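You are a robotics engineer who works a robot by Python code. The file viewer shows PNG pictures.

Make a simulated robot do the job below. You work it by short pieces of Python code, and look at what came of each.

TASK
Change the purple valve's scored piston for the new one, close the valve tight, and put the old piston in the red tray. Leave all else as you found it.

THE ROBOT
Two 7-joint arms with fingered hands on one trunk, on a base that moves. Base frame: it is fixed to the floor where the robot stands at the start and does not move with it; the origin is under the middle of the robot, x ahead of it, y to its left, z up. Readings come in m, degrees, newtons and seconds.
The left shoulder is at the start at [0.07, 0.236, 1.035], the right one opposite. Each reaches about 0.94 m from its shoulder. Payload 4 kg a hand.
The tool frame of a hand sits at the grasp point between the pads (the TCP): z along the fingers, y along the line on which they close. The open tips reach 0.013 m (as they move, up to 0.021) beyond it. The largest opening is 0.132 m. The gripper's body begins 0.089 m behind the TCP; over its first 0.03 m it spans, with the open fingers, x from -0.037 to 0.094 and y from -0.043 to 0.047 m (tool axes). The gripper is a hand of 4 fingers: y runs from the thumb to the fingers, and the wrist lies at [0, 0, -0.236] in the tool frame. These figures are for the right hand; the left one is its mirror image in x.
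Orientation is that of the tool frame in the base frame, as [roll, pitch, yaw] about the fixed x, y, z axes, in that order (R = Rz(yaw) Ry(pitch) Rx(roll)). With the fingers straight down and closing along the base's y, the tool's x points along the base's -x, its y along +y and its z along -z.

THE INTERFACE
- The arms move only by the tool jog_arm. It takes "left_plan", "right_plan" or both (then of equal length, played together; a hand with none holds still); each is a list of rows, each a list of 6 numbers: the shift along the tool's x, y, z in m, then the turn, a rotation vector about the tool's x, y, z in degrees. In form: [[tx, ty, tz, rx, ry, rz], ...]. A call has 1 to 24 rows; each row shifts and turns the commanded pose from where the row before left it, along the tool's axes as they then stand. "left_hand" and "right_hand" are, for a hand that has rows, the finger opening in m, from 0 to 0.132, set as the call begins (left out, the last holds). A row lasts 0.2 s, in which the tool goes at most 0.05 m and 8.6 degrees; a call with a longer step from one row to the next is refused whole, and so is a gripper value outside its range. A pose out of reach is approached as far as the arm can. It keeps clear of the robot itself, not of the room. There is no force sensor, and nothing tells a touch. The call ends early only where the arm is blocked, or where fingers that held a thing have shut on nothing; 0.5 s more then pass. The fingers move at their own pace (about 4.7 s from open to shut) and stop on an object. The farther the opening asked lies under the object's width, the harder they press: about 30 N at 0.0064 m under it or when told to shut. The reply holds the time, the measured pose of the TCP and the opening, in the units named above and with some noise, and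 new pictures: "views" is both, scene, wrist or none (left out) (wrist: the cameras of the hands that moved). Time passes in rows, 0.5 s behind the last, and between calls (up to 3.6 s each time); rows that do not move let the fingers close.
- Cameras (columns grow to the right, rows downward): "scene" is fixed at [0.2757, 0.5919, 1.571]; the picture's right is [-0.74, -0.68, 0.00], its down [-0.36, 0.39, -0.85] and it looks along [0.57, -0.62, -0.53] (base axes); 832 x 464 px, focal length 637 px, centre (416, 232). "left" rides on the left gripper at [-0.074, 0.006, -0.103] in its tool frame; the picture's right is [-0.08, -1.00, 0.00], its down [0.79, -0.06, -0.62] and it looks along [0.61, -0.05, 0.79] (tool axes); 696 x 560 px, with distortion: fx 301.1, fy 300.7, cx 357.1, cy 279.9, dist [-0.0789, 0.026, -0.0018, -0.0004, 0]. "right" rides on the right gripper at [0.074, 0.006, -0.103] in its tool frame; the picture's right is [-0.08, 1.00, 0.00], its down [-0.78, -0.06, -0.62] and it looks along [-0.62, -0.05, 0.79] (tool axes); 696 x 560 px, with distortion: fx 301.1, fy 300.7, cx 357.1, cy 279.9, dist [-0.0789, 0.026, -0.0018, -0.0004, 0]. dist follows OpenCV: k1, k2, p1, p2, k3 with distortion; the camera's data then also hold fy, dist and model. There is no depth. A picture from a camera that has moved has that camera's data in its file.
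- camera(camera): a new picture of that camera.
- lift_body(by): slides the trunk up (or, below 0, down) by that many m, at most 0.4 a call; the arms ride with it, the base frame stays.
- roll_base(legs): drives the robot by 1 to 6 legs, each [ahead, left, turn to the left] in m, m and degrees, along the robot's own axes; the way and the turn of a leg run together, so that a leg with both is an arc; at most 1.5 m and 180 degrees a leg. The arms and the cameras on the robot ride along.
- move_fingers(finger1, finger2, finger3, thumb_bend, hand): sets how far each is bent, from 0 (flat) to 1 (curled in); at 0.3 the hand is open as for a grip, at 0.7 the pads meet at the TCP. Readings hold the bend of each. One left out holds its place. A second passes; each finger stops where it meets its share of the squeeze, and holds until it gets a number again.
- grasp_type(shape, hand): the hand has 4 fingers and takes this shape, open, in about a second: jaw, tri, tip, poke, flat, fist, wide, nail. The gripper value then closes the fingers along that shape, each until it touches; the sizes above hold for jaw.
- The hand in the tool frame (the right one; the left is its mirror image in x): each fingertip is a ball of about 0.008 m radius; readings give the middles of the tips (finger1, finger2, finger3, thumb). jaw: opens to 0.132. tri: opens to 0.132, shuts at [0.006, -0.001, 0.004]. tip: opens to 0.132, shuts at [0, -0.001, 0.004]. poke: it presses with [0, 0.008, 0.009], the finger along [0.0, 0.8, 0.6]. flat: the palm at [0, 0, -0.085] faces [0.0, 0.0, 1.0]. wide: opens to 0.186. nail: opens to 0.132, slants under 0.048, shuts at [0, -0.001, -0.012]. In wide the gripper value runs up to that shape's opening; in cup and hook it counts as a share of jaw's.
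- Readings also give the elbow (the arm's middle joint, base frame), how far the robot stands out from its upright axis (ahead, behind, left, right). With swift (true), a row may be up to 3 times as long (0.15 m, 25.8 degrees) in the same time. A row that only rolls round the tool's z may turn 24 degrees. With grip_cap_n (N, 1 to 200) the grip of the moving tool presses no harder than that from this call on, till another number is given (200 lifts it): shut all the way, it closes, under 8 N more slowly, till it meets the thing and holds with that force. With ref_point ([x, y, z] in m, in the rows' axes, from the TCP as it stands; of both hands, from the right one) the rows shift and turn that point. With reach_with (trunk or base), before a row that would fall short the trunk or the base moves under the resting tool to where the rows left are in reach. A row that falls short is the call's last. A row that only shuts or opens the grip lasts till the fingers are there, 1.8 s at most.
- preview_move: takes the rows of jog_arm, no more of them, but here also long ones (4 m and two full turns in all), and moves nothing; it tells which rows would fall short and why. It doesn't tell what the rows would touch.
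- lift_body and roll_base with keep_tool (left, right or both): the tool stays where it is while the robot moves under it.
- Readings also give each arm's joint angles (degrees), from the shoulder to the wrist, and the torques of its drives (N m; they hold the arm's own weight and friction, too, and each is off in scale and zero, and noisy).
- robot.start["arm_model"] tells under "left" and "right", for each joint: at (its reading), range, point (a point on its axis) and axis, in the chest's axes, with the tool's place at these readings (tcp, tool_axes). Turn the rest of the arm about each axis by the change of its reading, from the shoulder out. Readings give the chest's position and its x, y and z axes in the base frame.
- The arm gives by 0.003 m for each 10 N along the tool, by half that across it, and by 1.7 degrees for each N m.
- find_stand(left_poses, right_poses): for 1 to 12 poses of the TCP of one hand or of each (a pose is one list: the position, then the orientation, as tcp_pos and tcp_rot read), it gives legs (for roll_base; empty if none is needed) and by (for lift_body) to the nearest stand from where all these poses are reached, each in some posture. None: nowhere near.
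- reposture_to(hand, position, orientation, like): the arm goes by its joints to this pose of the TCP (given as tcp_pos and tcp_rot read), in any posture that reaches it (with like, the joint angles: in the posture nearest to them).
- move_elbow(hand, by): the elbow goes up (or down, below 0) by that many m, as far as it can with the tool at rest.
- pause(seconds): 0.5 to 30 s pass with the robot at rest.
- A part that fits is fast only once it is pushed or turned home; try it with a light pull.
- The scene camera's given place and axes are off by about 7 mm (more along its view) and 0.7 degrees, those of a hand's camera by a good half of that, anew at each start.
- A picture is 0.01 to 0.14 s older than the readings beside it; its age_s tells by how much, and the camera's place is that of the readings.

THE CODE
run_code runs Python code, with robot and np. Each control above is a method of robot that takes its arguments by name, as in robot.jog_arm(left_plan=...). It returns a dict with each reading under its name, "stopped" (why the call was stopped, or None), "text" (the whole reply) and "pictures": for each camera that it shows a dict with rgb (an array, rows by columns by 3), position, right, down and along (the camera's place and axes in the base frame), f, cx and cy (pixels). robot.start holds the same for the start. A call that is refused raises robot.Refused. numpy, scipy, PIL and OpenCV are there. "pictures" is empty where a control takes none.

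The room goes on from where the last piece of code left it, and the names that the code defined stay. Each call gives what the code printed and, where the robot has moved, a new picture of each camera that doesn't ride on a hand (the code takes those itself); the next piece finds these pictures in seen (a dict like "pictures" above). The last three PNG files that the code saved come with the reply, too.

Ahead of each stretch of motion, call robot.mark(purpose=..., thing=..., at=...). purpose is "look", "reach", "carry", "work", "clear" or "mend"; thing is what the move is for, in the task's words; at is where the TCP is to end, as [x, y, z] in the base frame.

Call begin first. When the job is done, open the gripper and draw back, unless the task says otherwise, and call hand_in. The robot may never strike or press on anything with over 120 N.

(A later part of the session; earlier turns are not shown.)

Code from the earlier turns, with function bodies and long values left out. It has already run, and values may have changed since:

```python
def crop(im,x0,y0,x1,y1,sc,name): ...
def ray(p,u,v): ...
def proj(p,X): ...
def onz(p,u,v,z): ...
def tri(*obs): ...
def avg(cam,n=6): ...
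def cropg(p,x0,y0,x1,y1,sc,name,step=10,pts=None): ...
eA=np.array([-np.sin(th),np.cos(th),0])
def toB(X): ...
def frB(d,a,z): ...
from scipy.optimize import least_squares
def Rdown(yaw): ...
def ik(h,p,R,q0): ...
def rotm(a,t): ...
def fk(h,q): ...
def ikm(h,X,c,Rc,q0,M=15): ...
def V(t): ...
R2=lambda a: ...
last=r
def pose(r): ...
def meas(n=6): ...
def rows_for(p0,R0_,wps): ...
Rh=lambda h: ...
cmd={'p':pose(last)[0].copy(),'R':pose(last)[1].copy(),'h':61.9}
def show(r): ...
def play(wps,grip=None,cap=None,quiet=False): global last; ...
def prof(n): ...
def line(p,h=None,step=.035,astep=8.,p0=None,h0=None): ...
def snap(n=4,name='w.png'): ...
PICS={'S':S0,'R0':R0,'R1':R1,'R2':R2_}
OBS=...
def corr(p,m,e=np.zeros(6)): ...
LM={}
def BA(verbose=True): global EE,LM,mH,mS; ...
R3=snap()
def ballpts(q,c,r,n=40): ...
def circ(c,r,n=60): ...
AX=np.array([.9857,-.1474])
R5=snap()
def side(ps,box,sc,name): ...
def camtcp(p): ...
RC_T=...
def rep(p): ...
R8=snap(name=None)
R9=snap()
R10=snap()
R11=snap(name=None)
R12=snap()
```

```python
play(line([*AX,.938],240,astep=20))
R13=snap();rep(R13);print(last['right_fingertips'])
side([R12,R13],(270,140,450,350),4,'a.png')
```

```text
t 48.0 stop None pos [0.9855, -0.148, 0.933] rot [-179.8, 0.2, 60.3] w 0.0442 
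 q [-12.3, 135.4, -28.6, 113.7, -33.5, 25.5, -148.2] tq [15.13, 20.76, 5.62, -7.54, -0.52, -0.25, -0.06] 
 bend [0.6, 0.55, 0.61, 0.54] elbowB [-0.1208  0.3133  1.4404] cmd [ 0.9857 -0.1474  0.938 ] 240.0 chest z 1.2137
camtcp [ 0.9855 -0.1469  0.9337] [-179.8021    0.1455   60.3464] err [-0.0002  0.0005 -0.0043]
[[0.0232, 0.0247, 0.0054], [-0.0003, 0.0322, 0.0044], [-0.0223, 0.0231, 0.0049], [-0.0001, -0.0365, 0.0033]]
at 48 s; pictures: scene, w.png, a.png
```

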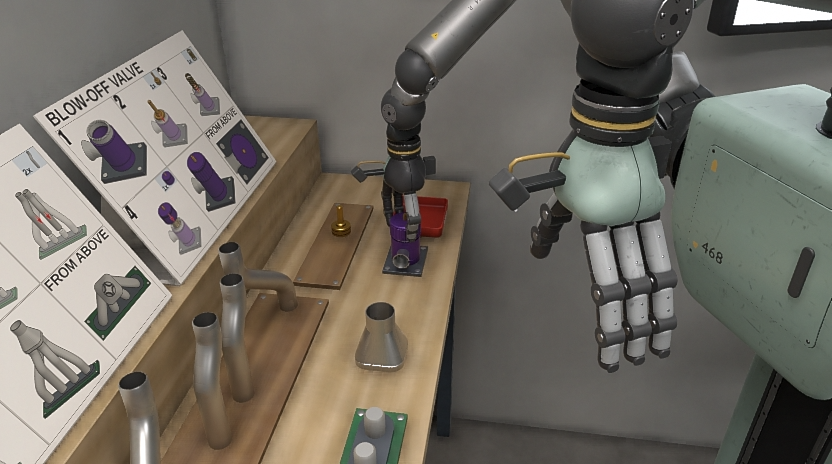

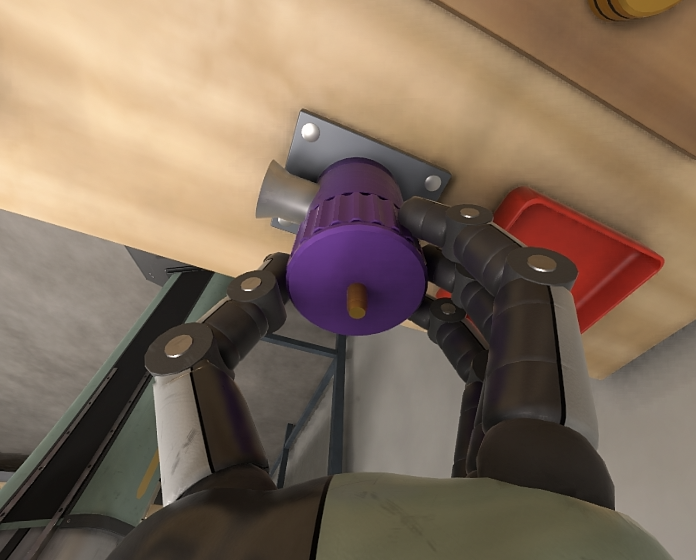

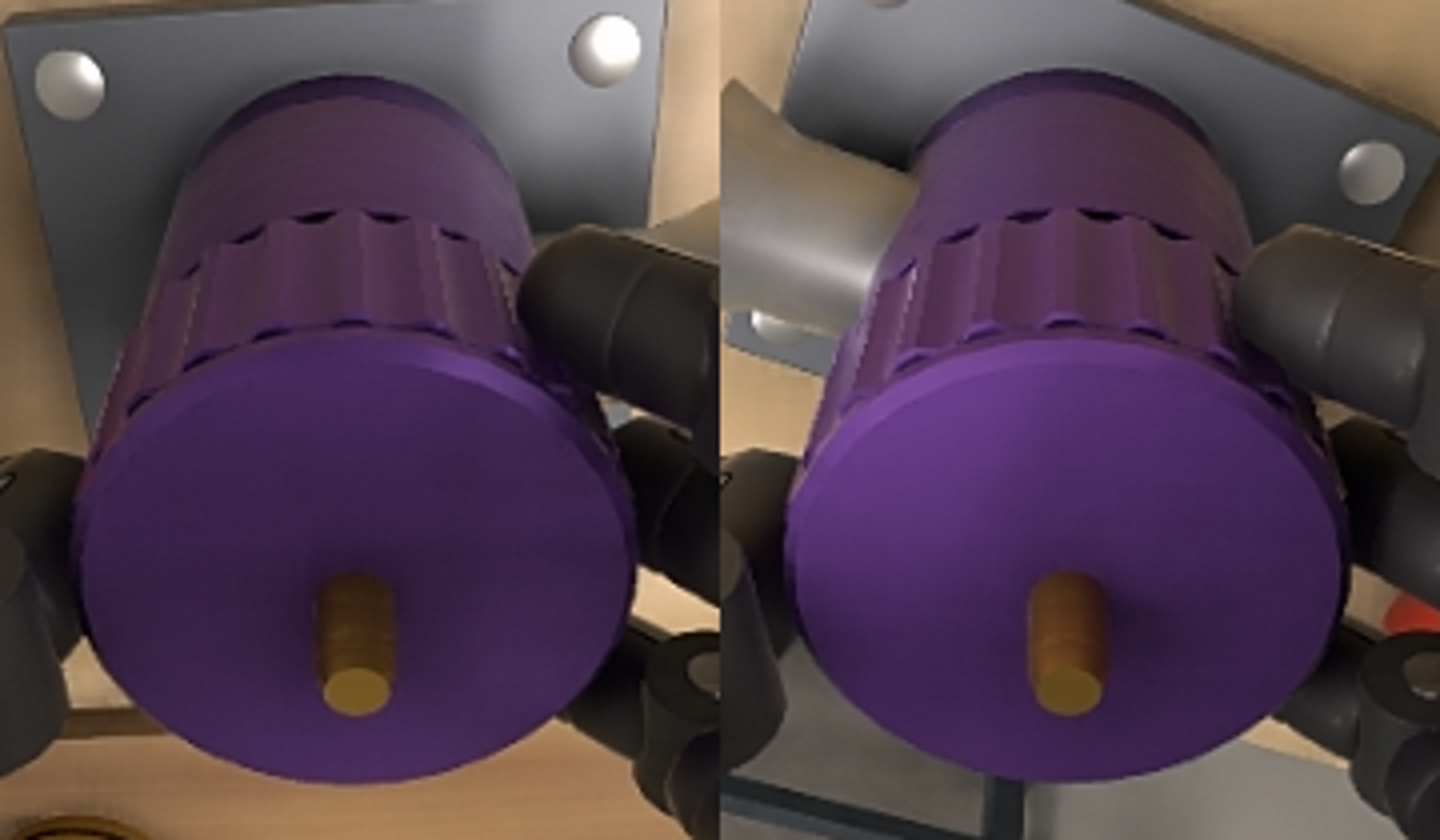

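```python
def regrip(z,h):
    play([(cmd['p'],cmd['h'])],grip=.072,quiet=True)
    assert last['right_width']>.066
    play(line([*AX,z],h,astep=23.5),quiet=True)
    play([(cmd['p'],cmd['h'])],grip=0.0)
regrip(.934,-80)
R14=snap(name=None);rep(R14)
play(line([*AX,.939],60,astep=20))
R15=snap();rep(R15);print(last['right_fingertips'])
side([R14,R15],(270,140,450,350),4,'a.png')
```

```text
t 55.6 stop None pos [0.9866, -0.1477, 0.9334] rot [179.8, -0.3, 100.0] w 0.0456 
 q [6.3, 109.2, -18.5, 109.8, -72.2, 13.8, 159.7] tq [10.11, 19.13, 8.21, -1.99, 0.15, -0.1, 0.0] 
 bend [0.6, 0.54, 0.61, 0.54] elbowB [-0.1375  0.2178  1.325 ] cmd [ 0.9857 -0.1474  0.934 ] -80.0 chest z 1.2153
camtcp [ 0.9857 -0.1491  0.9331] [179.9466  -0.123  100.1089] err [-0.     -0.0017 -0.0009]
t 58.0 stop None pos [0.9853, -0.1478, 0.9369] rot [179.9, 0.1, -119.8] w 0.0454 
 q [-4.3, 124.7, -23.2, 112.3, -51.0, 22.1, 25.9] tq [8.88, 18.01, 5.35, -3.18, -0.84, 0.23, 0.03] 
 bend [0.6, 0.54, 0.61, 0.54] elbowB [-0.1332  0.2617  1.4007] cmd [ 0.9857 -0.1474  0.939 ] 60.0 chest z 1.2154
camtcp [ 0.9872 -0.1482  0.9372] [ 179.8702    0.1791 -119.8658] err [ 0.0015 -0.0008 -0.0018]
[[0.0235, 0.0249, 0.0055], [0.0004, 0.0341, 0.0049], [-0.0229, 0.0235, 0.0051], [-0.0005, -0.0346, 0.0028]]
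at 58 s; pictures: scene, w.png, a.png
```

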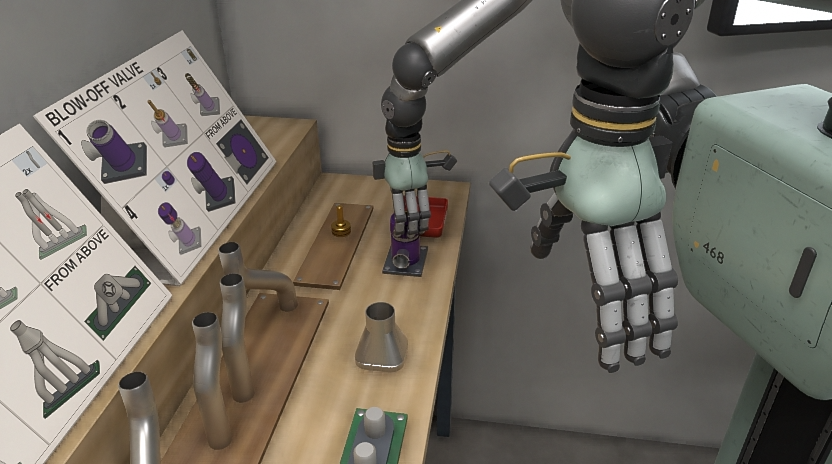

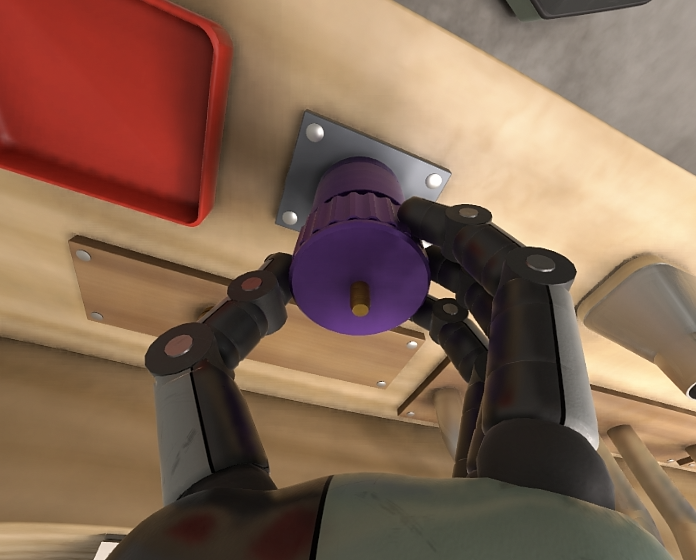

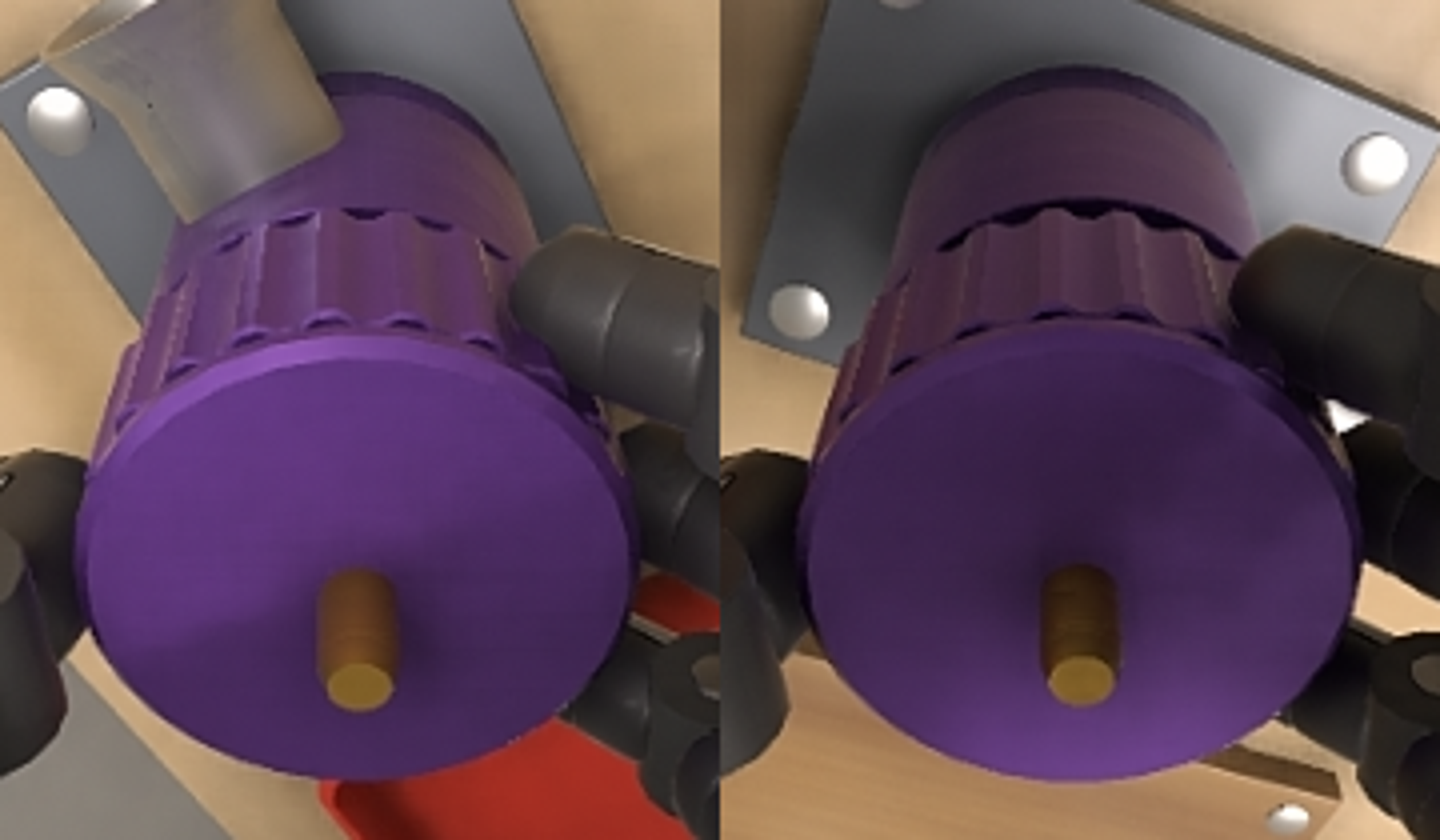

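```python
CAPP=frB(.13,.485,0)[:2]
robot.mark(purpose='carry',thing="purple valve's cap",at=[*CAPP.tolist(),.866])
play(line([*AX,.948],step=.005))
print(last['right_tcp_pos'][2]-cmd['p'][2])
if last['right_tcp_pos'][2]>.944:
    play(line([*AX,1.0],step=.015))
R16=snap();rep(R16)
S16=avg('scene',6);cropg(S16,370,175,445,285,9,'a.png')
cropg(R16,280,90,440,340,4.5,'b.png')
```

```text
t 58.8 stop None pos [0.9855, -0.1473, 0.9477] rot [179.9, 0.2, -119.9] w 0.0449 
 q [-3.5, 125.5, -23.0, 112.3, -51.7, 23.1, 26.0] tq [9.84, 18.03, 6.56, -3.66, -0.25, 0.23, -0.03] 
 bend [0.6, 0.55, 0.62, 0.54] elbowB [-0.1387  0.264   1.4039] cmd [ 0.9857 -0.1474  0.948 ] 60.0 chest z 1.2153
-0.00029999999999996696
t 60.0 stop None pos [0.9856, -0.1476, 0.9988] rot [179.9, 0.2, -119.9] w 0.0449 
 q [1.2, 130.0, -22.6, 112.3, -54.8, 29.4, 25.0] tq [9.05, 17.02, 6.69, -4.87, -0.26, 0.25, -0.03] 
 bend [0.6, 0.55, 0.62, 0.54] elbowB [-0.155   0.2715  1.427 ] cmd [ 0.9857 -0.1474  1.    ] 60.0 chest z 1.2153
camtcp [ 0.9862 -0.1486  0.9986] [ 179.9645    0.1822 -119.9601] err [ 0.0005 -0.0012 -0.0014]
at 60 s; pictures: scene, w.png, a.png, b.png
```

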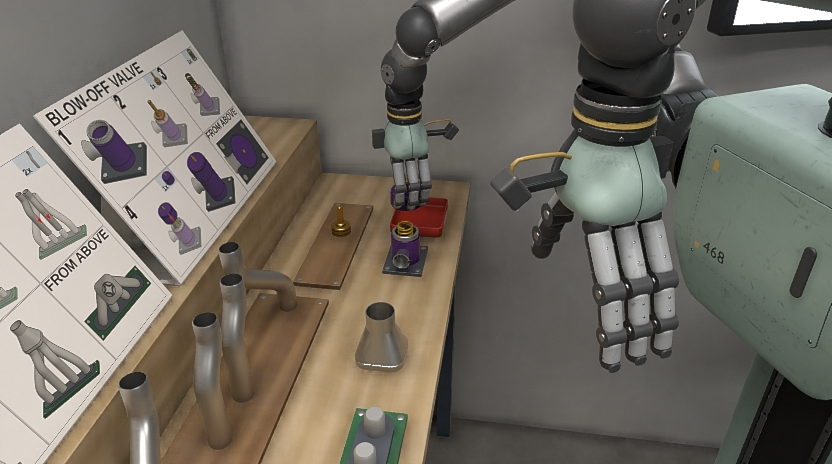

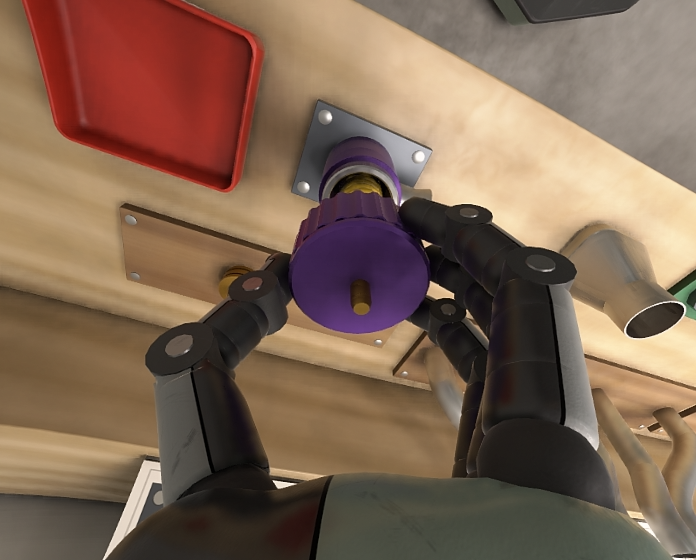

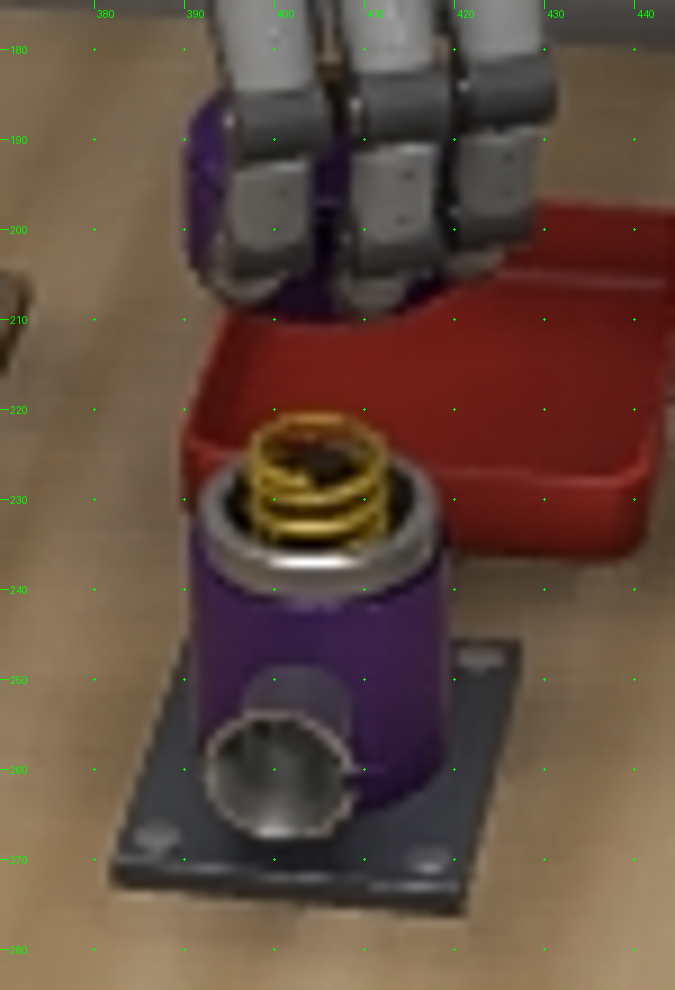

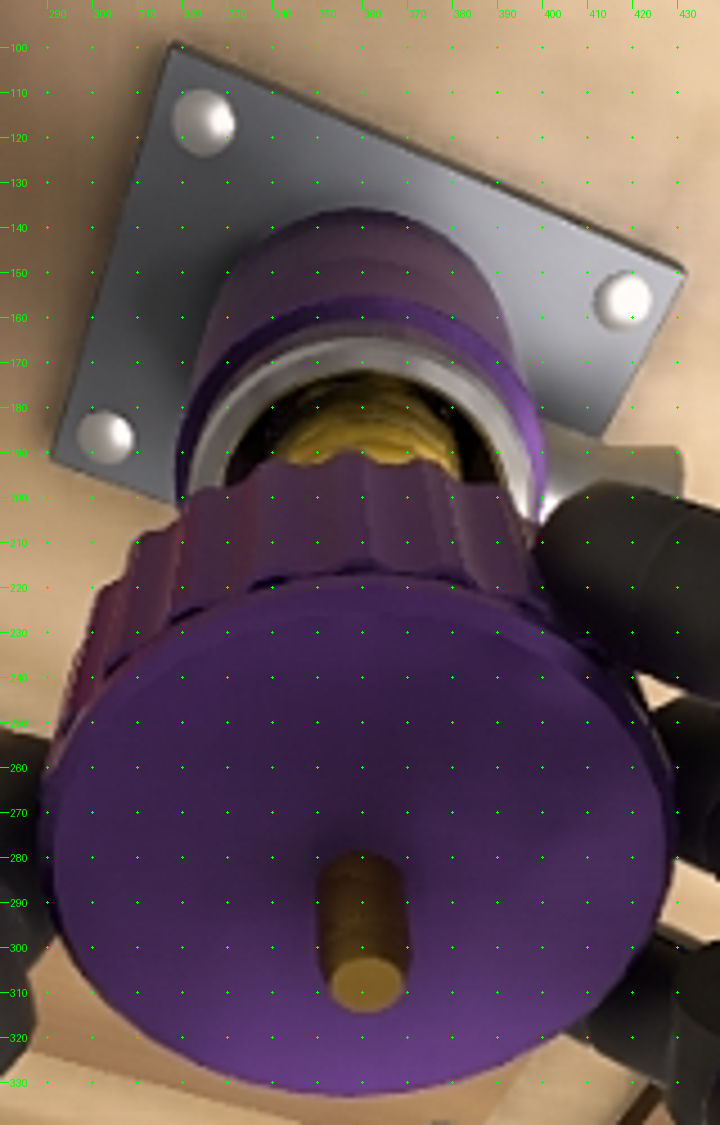

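```python
def sp(X,Y,i=0): return (270+(X-720*i)/4-.5,140+Y/4-.5)
PICS.update(R16=R16,R12=R12,R13=R13,R5=R5,R9=R9)
OBS['R16']=dict(s1=(324.7,116.7),s2=(418,156.3),s4=(303,186.5),b1=(130.5,220),b2=(136.5,276.3))
OBS['R12']=dict(s1=sp(70,85),s2=sp(605,50),stem=(281.5,419.5))
OBS['R13']=dict(s4=sp(1372,172,1),s3=(310.3,132.3))
OBS['R5']=dict(s1=sp(39,235),s2=(392,125.3),stem=(382,428.5))
OBS['R9']=dict(s4=sp(71,325),s2=sp(661,175),s1=(312.3,134))
BA()
ax=np.mean([LM[k][:2] for k in ['s1','s2','s3','s4']],0);print(ax,LM['nip'])
q=corr(R16,mH,EE['R16']);qs=corr(S16,mS)
C=[(.909,.0275),(.919,.024),(.919,.0205),(.931,.0145),(.854,.027)]
cropg(R16,300,125,420,215,9,'a.png',pts=np.vstack([proj(q,circ([*ax,z],r)) for z,r in C]))
cropg(S16,380,212,430,280,14,'b.png',pts=np.vstack([proj(qs,circ([*ax,z],r)) for z,r in C]))
```

```text
chi2 69.76427686835163 dof 72
mH [ 0.0054 -0.0007 -0.0006] [-0.1346 -0.0099 -0.2672] sd [0.0005 0.0004 0.0028]
mS [-0.0069  0.0016 -0.0032] [ 0.4892 -0.07    0.1343]
b1 [ 1.1816 -0.2314  0.8576] [0.001  0.0007 0.003 ]
b2 [ 1.2388 -0.1914  0.8577] [0.0011 0.0008 0.003 ]
b3 [1.0822 0.0401 0.8576] [0.0008 0.0006 0.003 ]
b4 [1.0246 0.0012 0.8576] [0.0006 0.0005 0.003 ]
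c1 [1.     0.0597 0.857 ] [0.0007 0.0007 0.0031]
cor [ 1.0991 -0.4906  0.8462] [0.0027 0.0018 0.0034]
nip [ 0.9855 -0.1464  0.9511] [0.0004 0.0005 0.0029]
s1 [ 0.9835 -0.1949  0.8548] [0.0003 0.0003 0.0029]
s2 [ 0.939  -0.13    0.8546] [0.0003 0.0003 0.0029]
s3 [ 0.9871 -0.0974  0.8548] [0.0003 0.0003 0.0029]
s4 [ 1.0316 -0.1622  0.8547] [0.0003 0.0003 0.0029]
stem [ 1.1441 -0.1202  0.9208] [0.0007 0.0005 0.0029]
[ 0.9853 -0.1461] [ 0.9855 -0.1464  0.9511]
at 60 s; pictures: a.png, b.png
```

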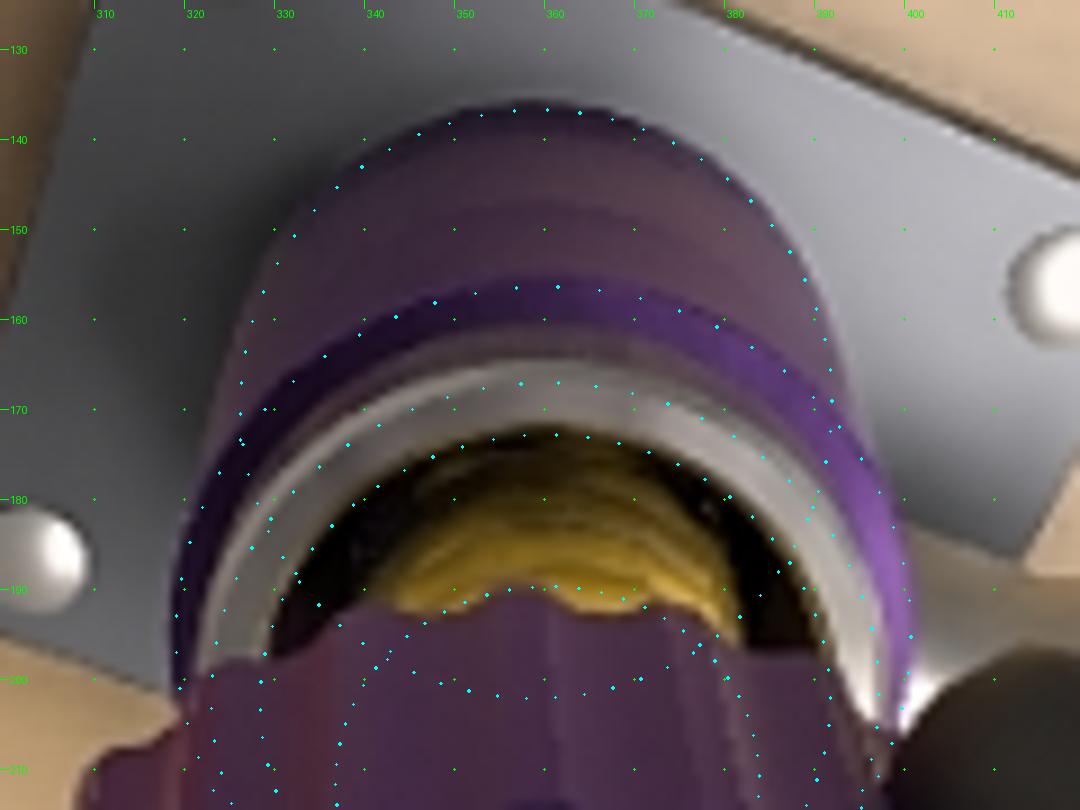

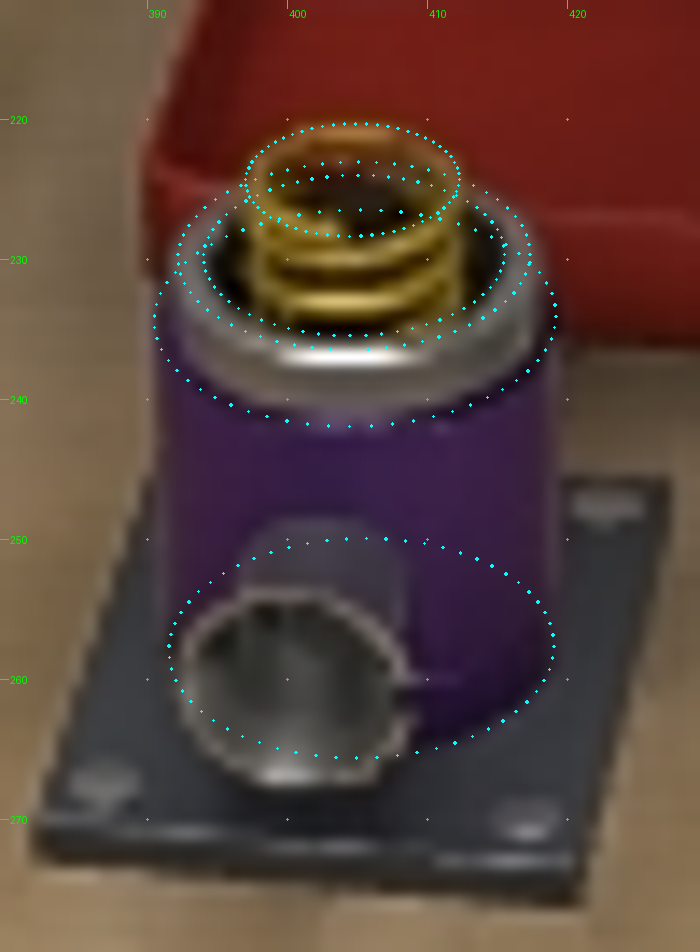

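```python
def bez(ctrl,h=None,step=.035,astep=8.,hspan=(0,1)):
    P_=np.array([cmd['p']]+[np.array(c,float) for c in ctrl]);h0=cmd['h'];h=h0 if h is None else h
    from scipy.special import comb
    t=np.linspace(0,1,400);n=len(P_)-1
    C=sum(comb(n,i)*((1-t)**(n-i)*t**i)[:,None]*P_[i] for i in range(n+1))
    s=np.r_[0,np.cumsum(np.linalg.norm(np.diff(C,axis=0),axis=1))];L=s[-1]
    for k in range(3,100):
        f=prof(k);g=np.clip((f-hspan[0])/(hspan[1]-hspan[0]),0,1)
        if np.diff(np.r_[0,f]).max()*L<=step and np.diff(np.r_[0,g]).max()*abs(h-h0)<=astep: break
    return [(np.array([np.interp(x*L,s,C[:,j]) for j in range(3)]),h0+(h-h0)*y) for x,y in zip(f,g)]
print(toB([*ax,0]))
CAPP=(np.r_[ax,0]+eA*.125)[:2]
robot.mark(purpose='carry',thing="purple valve's cap",at=[*CAPP.tolist(),.866])
play(bez([[*CAPP,1.0],[*CAPP,.97],[*CAPP,.876]],90,step=.03))
R17=snap();rep(R17)
S17=avg('scene',6);cropg(S17,350,205,450,325,8,'a.png')
```

```text
[0.104  0.3591 0.    ]
t 62.4 stop None pos [0.9162, -0.0436, 0.8782] rot [179.7, 0.0, -90.0] w 0.0449 
 q [-33.3, 130.4, 0.2, 115.6, -41.1, 14.7, 16.8] tq [14.23, 11.43, 6.08, -2.83, -0.08, 0.02, -0.01] 
 bend [0.6, 0.55, 0.62, 0.54] elbowB [-0.0503  0.3403  1.3878] cmd [ 0.9145 -0.0431  0.876 ] 90.0 chest z 1.2155
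camtcp [ 0.917  -0.0453  0.876 ] [179.7775   0.0003 -90.0037] err [ 0.0025 -0.0022 -0.    ]
at 62 s; pictures: scene, w.png, a.png
```

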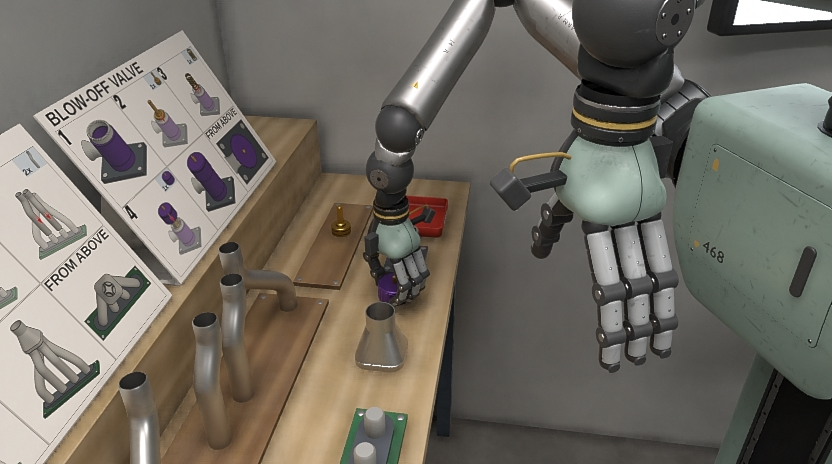

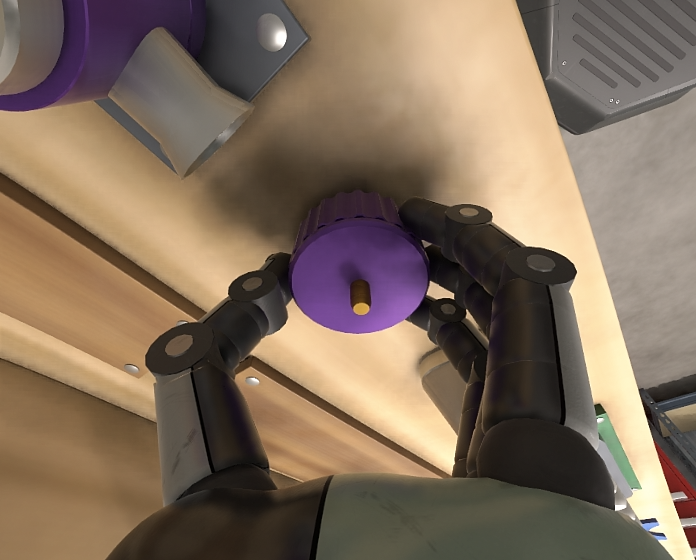

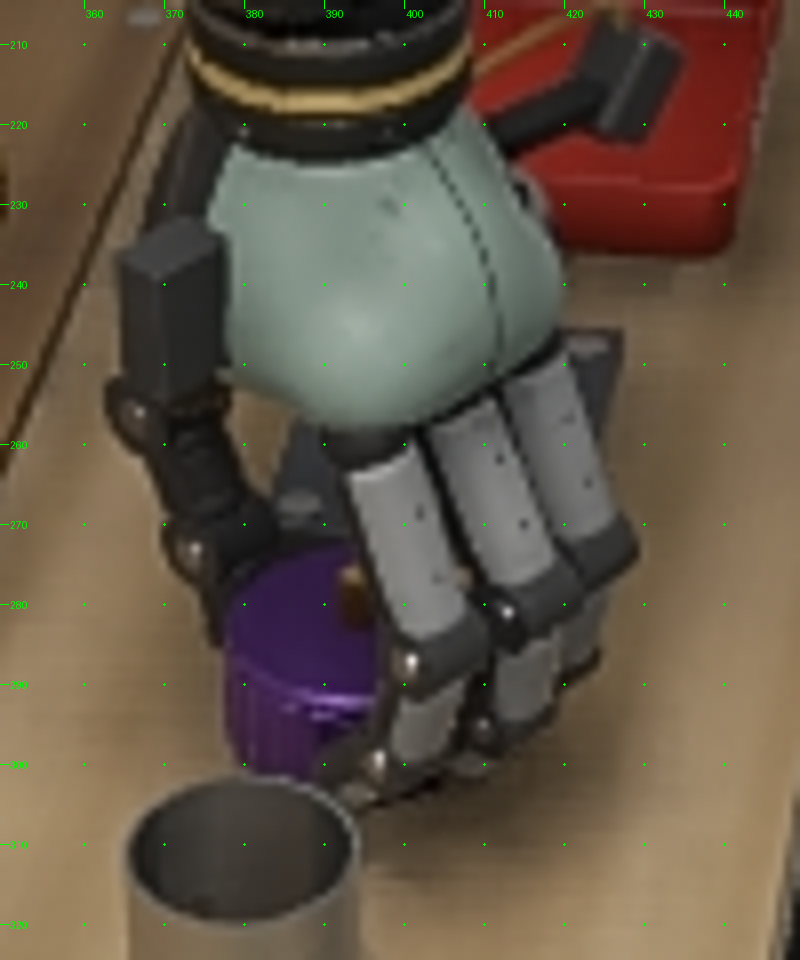

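```python
play(line([*CAPP,.864],step=.005))
R18=snap();rep(R18)
side([R17,R18],(270,140,450,350),4,'a.png')
```

```text
t 63.7 stop None pos [0.9153, -0.0436, 0.8675] rot [179.6, 0.0, -89.9] w 0.0449 
 q [-35.3, 130.2, 0.8, 115.0, -40.4, 14.0, 16.7] tq [12.24, 9.96, 4.72, -1.93, 0.38, 0.37, 0.03] 
 bend [0.6, 0.55, 0.62, 0.54] elbowB [-0.0453  0.3412  1.3817] cmd [ 0.9145 -0.0431  0.864 ] 90.0 chest z 1.2163
camtcp [ 0.9165 -0.0445  0.8673] [179.5807  -0.0314 -90.0563] err [ 0.002  -0.0014  0.0033]
at 64 s; pictures: scene, w.png, a.png
```

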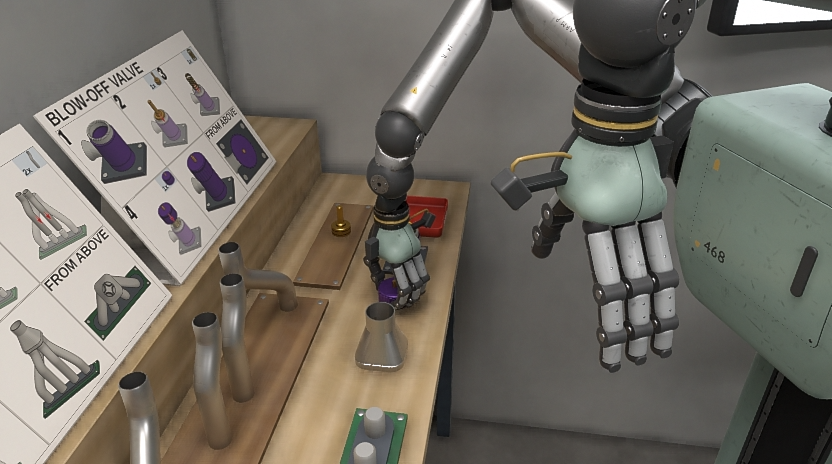

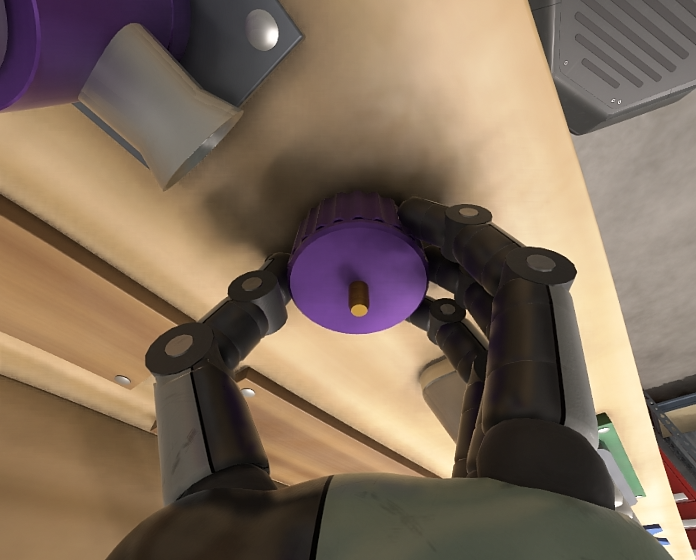

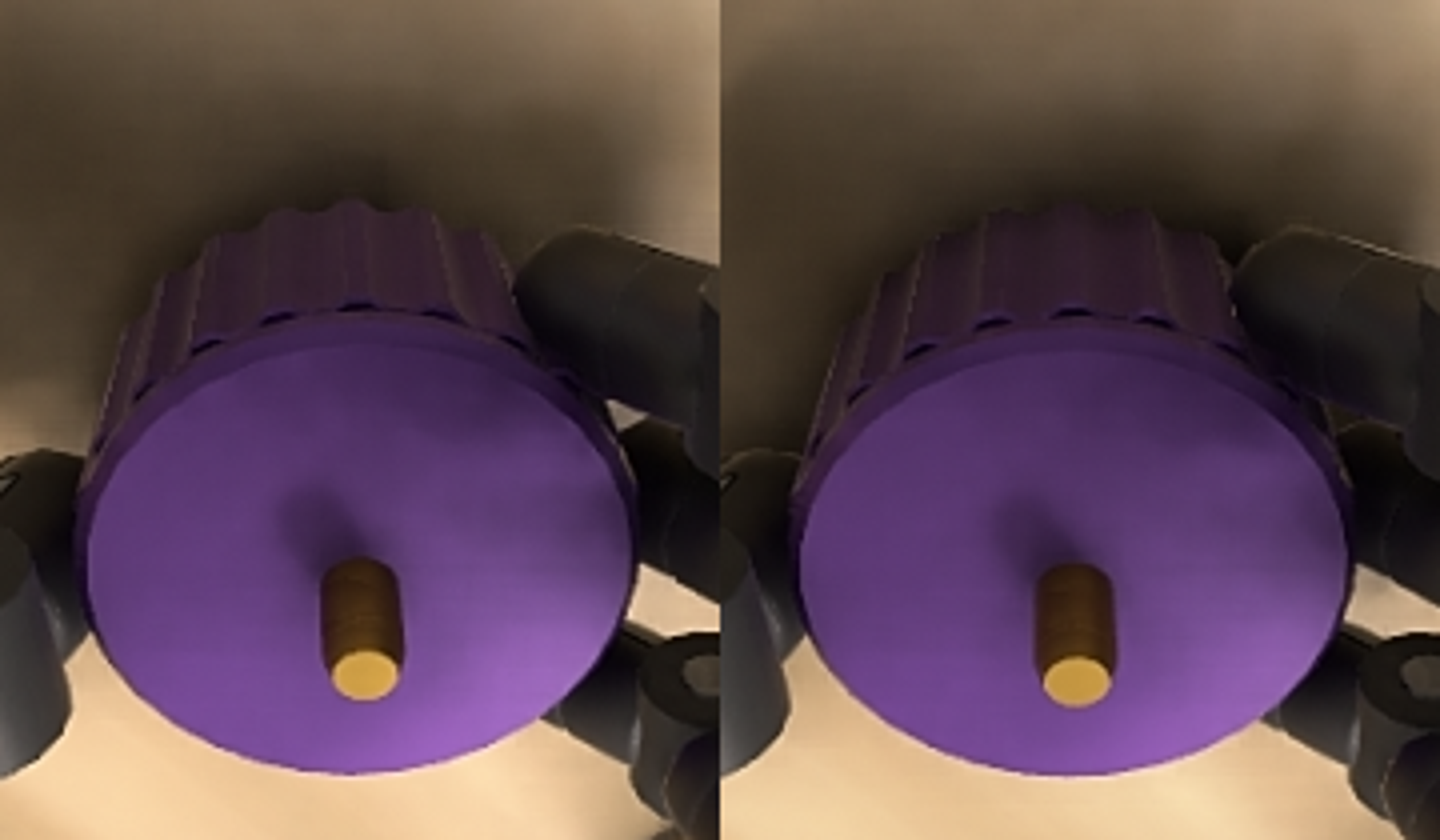

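```python
robot.mark(purpose='clear',thing="purple valve's cap",at=[*CAPP.tolist(),.93])
last=robot.grasp_type(shape='tip',hand='right');show(last);print(last['right_fingertips'])
R19=snap(name='b.png');rep(R19)
AX=np.array([.9854,-.1464])
robot.mark(purpose='reach',thing="valve's spring",at=[*AX.tolist(),.933])
play(bez([[*CAPP,.99],[*CAPP,1.0],[*AX,1.0],[*AX,.962]],124.5,step=.025),grip=.048)
print(last['right_fingertips'])
R20=snap();rep(R20)
cropg(R20,280,110,440,290,6,'a.png')
```

```text
t 64.6 stop None pos [0.9146, -0.0432, 0.8646] rot [179.9, 0.1, -90.0] w 0.132 
 q [-35.5, 130.1, 0.8, 115.3, -40.2, 13.3, 17.0] tq [14.35, 10.81, 5.15, -3.03, -0.07, 0.08, 0.0] 
 bend [0.1, 0.31, 0.09, 0.31] elbowB [-0.0448  0.3384  1.381 ] cmd [ 0.9145 -0.0431  0.864 ] 90.0 chest z 1.2161
[[0.023, 0.0951, -0.0051], [0.0001, 0.0723, 0.0056], [-0.0231, 0.0937, -0.0053], [-0.0003, -0.0721, 0.006]]
camtcp [ 0.9166 -0.044   0.8636] [179.8383   0.0065 -89.9756] err [ 0.0021 -0.0009 -0.0004]
t 67.3 stop None pos [0.9846, -0.147, 0.9626] rot [179.9, 0.0, -55.4] w 0.048 
 q [-4.9, 130.7, -24.4, 113.0, -46.9, 26.4, -36.5] tq [10.67, 17.07, 5.6, -3.96, -0.14, 0.06, 0.11] 
 bend [0.02, 0.56, 0.03, 0.55] elbowB [-0.1401  0.2807  1.4253] cmd [ 0.9854 -0.1464  0.962 ] 124.5 chest z 1.2152
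[[0.023, 0.1004, -0.0107], [-0.0003, 0.0315, 0.0046], [-0.0231, 0.0999, -0.0103], [0.0, -0.0337, 0.0041]]
camtcp [ 0.9857 -0.1476  0.9614] [179.8705  -0.0626 -55.3669] err [ 0.0003 -0.0012 -0.0006]
at 67 s; pictures: scene, b.png, w.png, a.png
```

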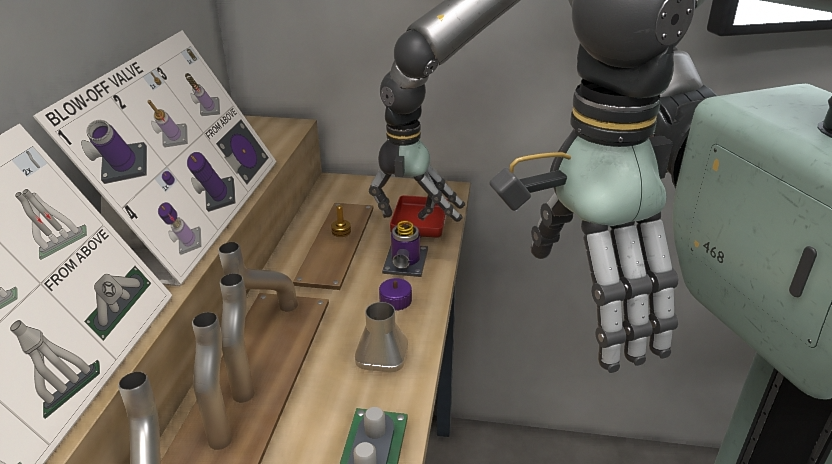

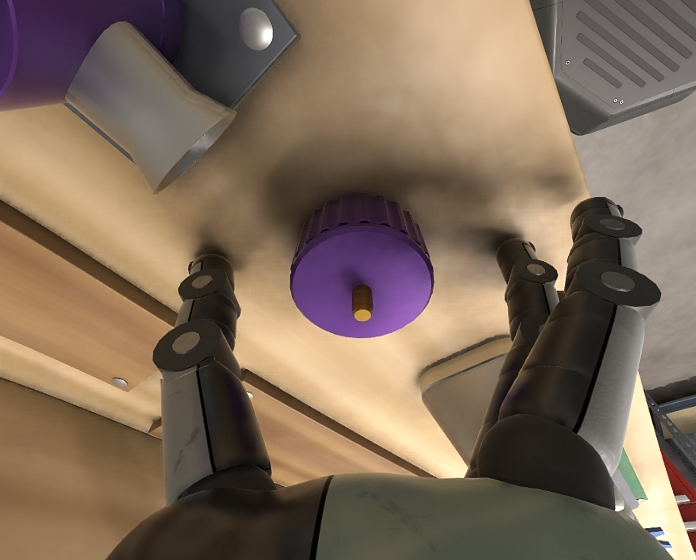

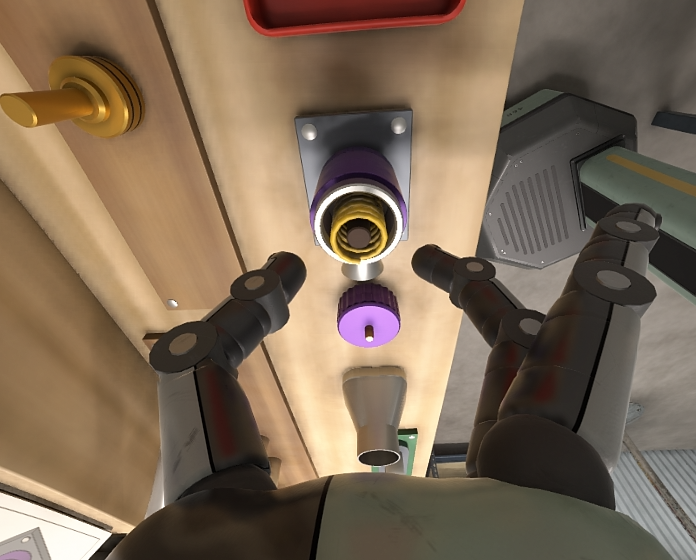

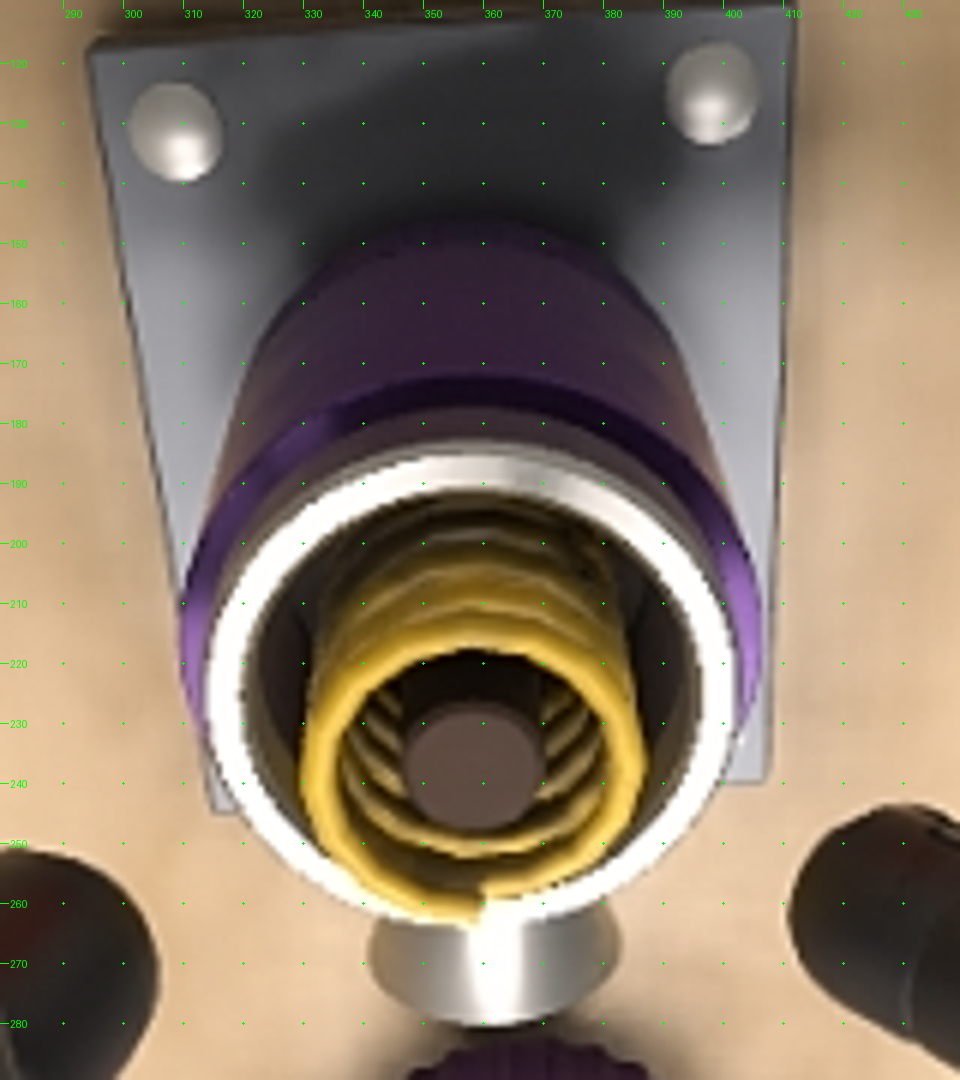

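```python
PICS.update(R20=R20,R19=R19)
OBS['R20']=dict(s4=(308.7,131.3),s1=(398.2,124.8),b3=(172.7,303),capn=(369.3,337.5))
OBS['R19']=dict(s2=(256,29),b3=(119.5,382.3),capn=(362.8,314.7))
TIPOBS=[((.023,.055,.005),(493.3,212.7)),((0,.055,.005),(483.3,259.5)),((-.023,.055,.005),(474,298.5))]
CT=np.array([.074,.006,-.103])
TOOLCAM=dict(R3);TOOLCAM.update(position=CT,right=RC_T[:,0],down=RC_T[:,1],along=RC_T[:,2],R=np.eye(3))
def BA(verbose=True):
    global mH,mS,LM,EE
    names=sorted({n for o in OBS.values() for n in o if sum(n in oo for oo in OBS.values())>1})
    pk=[k for k in OBS if k!='S']
    X0=[tri(*[(PICS[k],*OBS[k][n]) for k in OBS if n in OBS[k]])[0] for n in names]
    def f(x):
        mH,mS=x[:6],x[6:12];E=x[12:12+6*len(pk)].reshape(-1,6);L=dict(zip(names,x[12+6*len(pk):].reshape(-1,3)))
        res=[mH[:3]/.004,mH[3:]/np.radians(.35),mS[:3]/.007,mS[3:]/np.radians(.6)]
        for i,k in enumerate(pk):
            s=3 if k=='R0' else 1
            res+= [E[i,:3]/(.0007*s),E[i,3:]/np.radians(.08*s)]
        for k,o in OBS.items():
            q=corr(PICS[k],mS) if k=='S' else corr(PICS[k],mH,E[pk.index(k)])
            ns=[n for n in o if n in L]
            res.append(((proj(q,[L[n] for n in ns])-np.array([o[n] for n in ns]))/.4).ravel())
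        for g in (['s1','s2','s3','s4'],['b1','b2','b3','b4']):
            z=np.array([L[n][2] for n in g if n in L]);res.append((z-z.mean())/.0002)
        res.append(((proj(corr(TOOLCAM,mH),[t[0] for t in TIPOBS])-np.array([t[1] for t in TIPOBS]))/2.).ravel())
        return np.concatenate(res)
    x0=np.r_[np.zeros(12+6*len(pk)),np.ravel(X0)]
    r=least_squares(f,x0,x_scale=.001)
    x=r.x;mH,mS=x[:6],x[6:12];EE=dict(zip(pk,x[12:12+6*len(pk)].reshape(-1,6)));LM=dict(zip(names,x[12+6*len(pk):].reshape(-1,3)))
    sd=np.sqrt(np.diag(np.linalg.inv(r.jac.T@r.jac)))
    if verbose:
        print('chi2',2*r.cost,'dof',len(r.fun)-len(x));print('mH',mH[:3],np.degrees(mH[3:]),'sd',sd[:3]);print('mS',mS[:3],np.degrees(mS[3:]))
        for n,s in zip(names,sd[12+6*len(pk):].reshape(-1,3)): print(n,LM[n],s)
BA()
ax=np.mean([LM[k][:2] for k in ['s1','s2','s3','s4']],0);print(ax)
q=corr(R20,mH,EE['R20']);print(EE['R20'])
def fitc(q,pts,z=None,r=None,xy=None):
    def un(x): return (x[:2] if xy is None else np.array(xy)),(x[2] if z is None else z),(x[3] if r is None else r)
    def f(x):
        c,zz,rr=un(x)
        return np.r_[[np.linalg.norm(onz(q,u,v,zz)[:2]-c)-rr for u,v in pts],(x-x0)*1e-5]*1000
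    x0=np.r_[onz(q,*np.mean(pts,0),z or .92),.015]
    s=least_squares(f,x0,x_scale=.001);c,zz,rr=un(s.x)
    return c,round(zz,4),round(rr,4),round(np.abs(s.fun).max(),2)
inner=[(358,191.2),(319.7,225),(396.5,224),(330,202),(387,202.5),(330,250),(388,248)]
outer=[(358,183),(313.3,225),(402.5,224),(359,263.7)]
spr=[(329.6,240),(387.2,237),(358,212),(356,263.5)]
stem=[(346.8,237),(370.3,237),(358.5,226),(358.5,247.3)]
sh=[(358,171.8),(309.4,215),(406.5,214)]
for n,p_ in dict(inner=inner,outer=outer,spr=spr,stem=stem,sh=sh).items(): print(n,fitc(q,p_,xy=ax))
tc=corr(TOOLCAM,mH)
pts=np.vstack([ballpts(tc,t,r) for t,r in zip(R20['tips'],[.008,.008,.008,.0095])])
cropg(R20,250,220,470,320,6,'a.png',pts=pts)
```

```text
chi2 75.08438947609565 dof 89
mH [ 0.0049 -0.0008 -0.0012] [-0.115  -0.0238 -0.093 ] sd [0.0004 0.0004 0.0008]
mS [-0.0044  0.001  -0.0034] [ 0.5034 -0.077   0.0399]
b1 [ 1.1816 -0.2323  0.8581] [0.0009 0.0007 0.0011]
b2 [ 1.2389 -0.1925  0.8582] [0.001  0.0008 0.0011]
b3 [1.0827 0.0391 0.8581] [0.0006 0.0006 0.0011]
b4 [1.0252 0.0005 0.8581] [0.0006 0.0005 0.0011]
c1 [1.0007 0.0588 0.8577] [0.0007 0.0007 0.0014]
capn [ 0.9142 -0.0445  0.8894] [0.0004 0.0009 0.0012]
cor [ 1.099  -0.4912  0.8464] [0.0027 0.0019 0.002 ]
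nip [ 0.9856 -0.1468  0.9518] [0.0004 0.0005 0.0012]
s1 [ 0.9836 -0.1951  0.8558] [0.0003 0.0003 0.001 ]
s2 [ 0.9394 -0.1303  0.8556] [0.0003 0.0003 0.001 ]
s3 [ 0.9875 -0.0979  0.8558] [0.0003 0.0003 0.001 ]
s4 [ 1.0317 -0.1626  0.8557] [0.0004 0.0004 0.001 ]
stem [ 1.1441 -0.1211  0.9217] [0.0008 0.0006 0.0011]
[ 0.9855 -0.1465]
[ 0.0003  0.0005  0.0007  0.0008 -0.0001 -0.0007]
inner (array([ 0.9855, -0.1465]), np.float64(0.919), np.float64(0.0213), np.float64(0.2))
outer (array([ 0.9855, -0.1465]), np.float64(0.9172), np.float64(0.0248), np.float64(0.24))
spr (array([ 0.9855, -0.1465]), np.float64(0.9307), np.float64(0.0151), np.float64(0.23))
stem (array([ 0.9855, -0.1465]), np.float64(0.9283), np.float64(0.0063), np.float64(0.26))
sh (array([ 0.9855, -0.1465]), np.float64(0.9089), np.float64(0.0279), np.float64(0.02))
at 67 s; pictures: a.png
```

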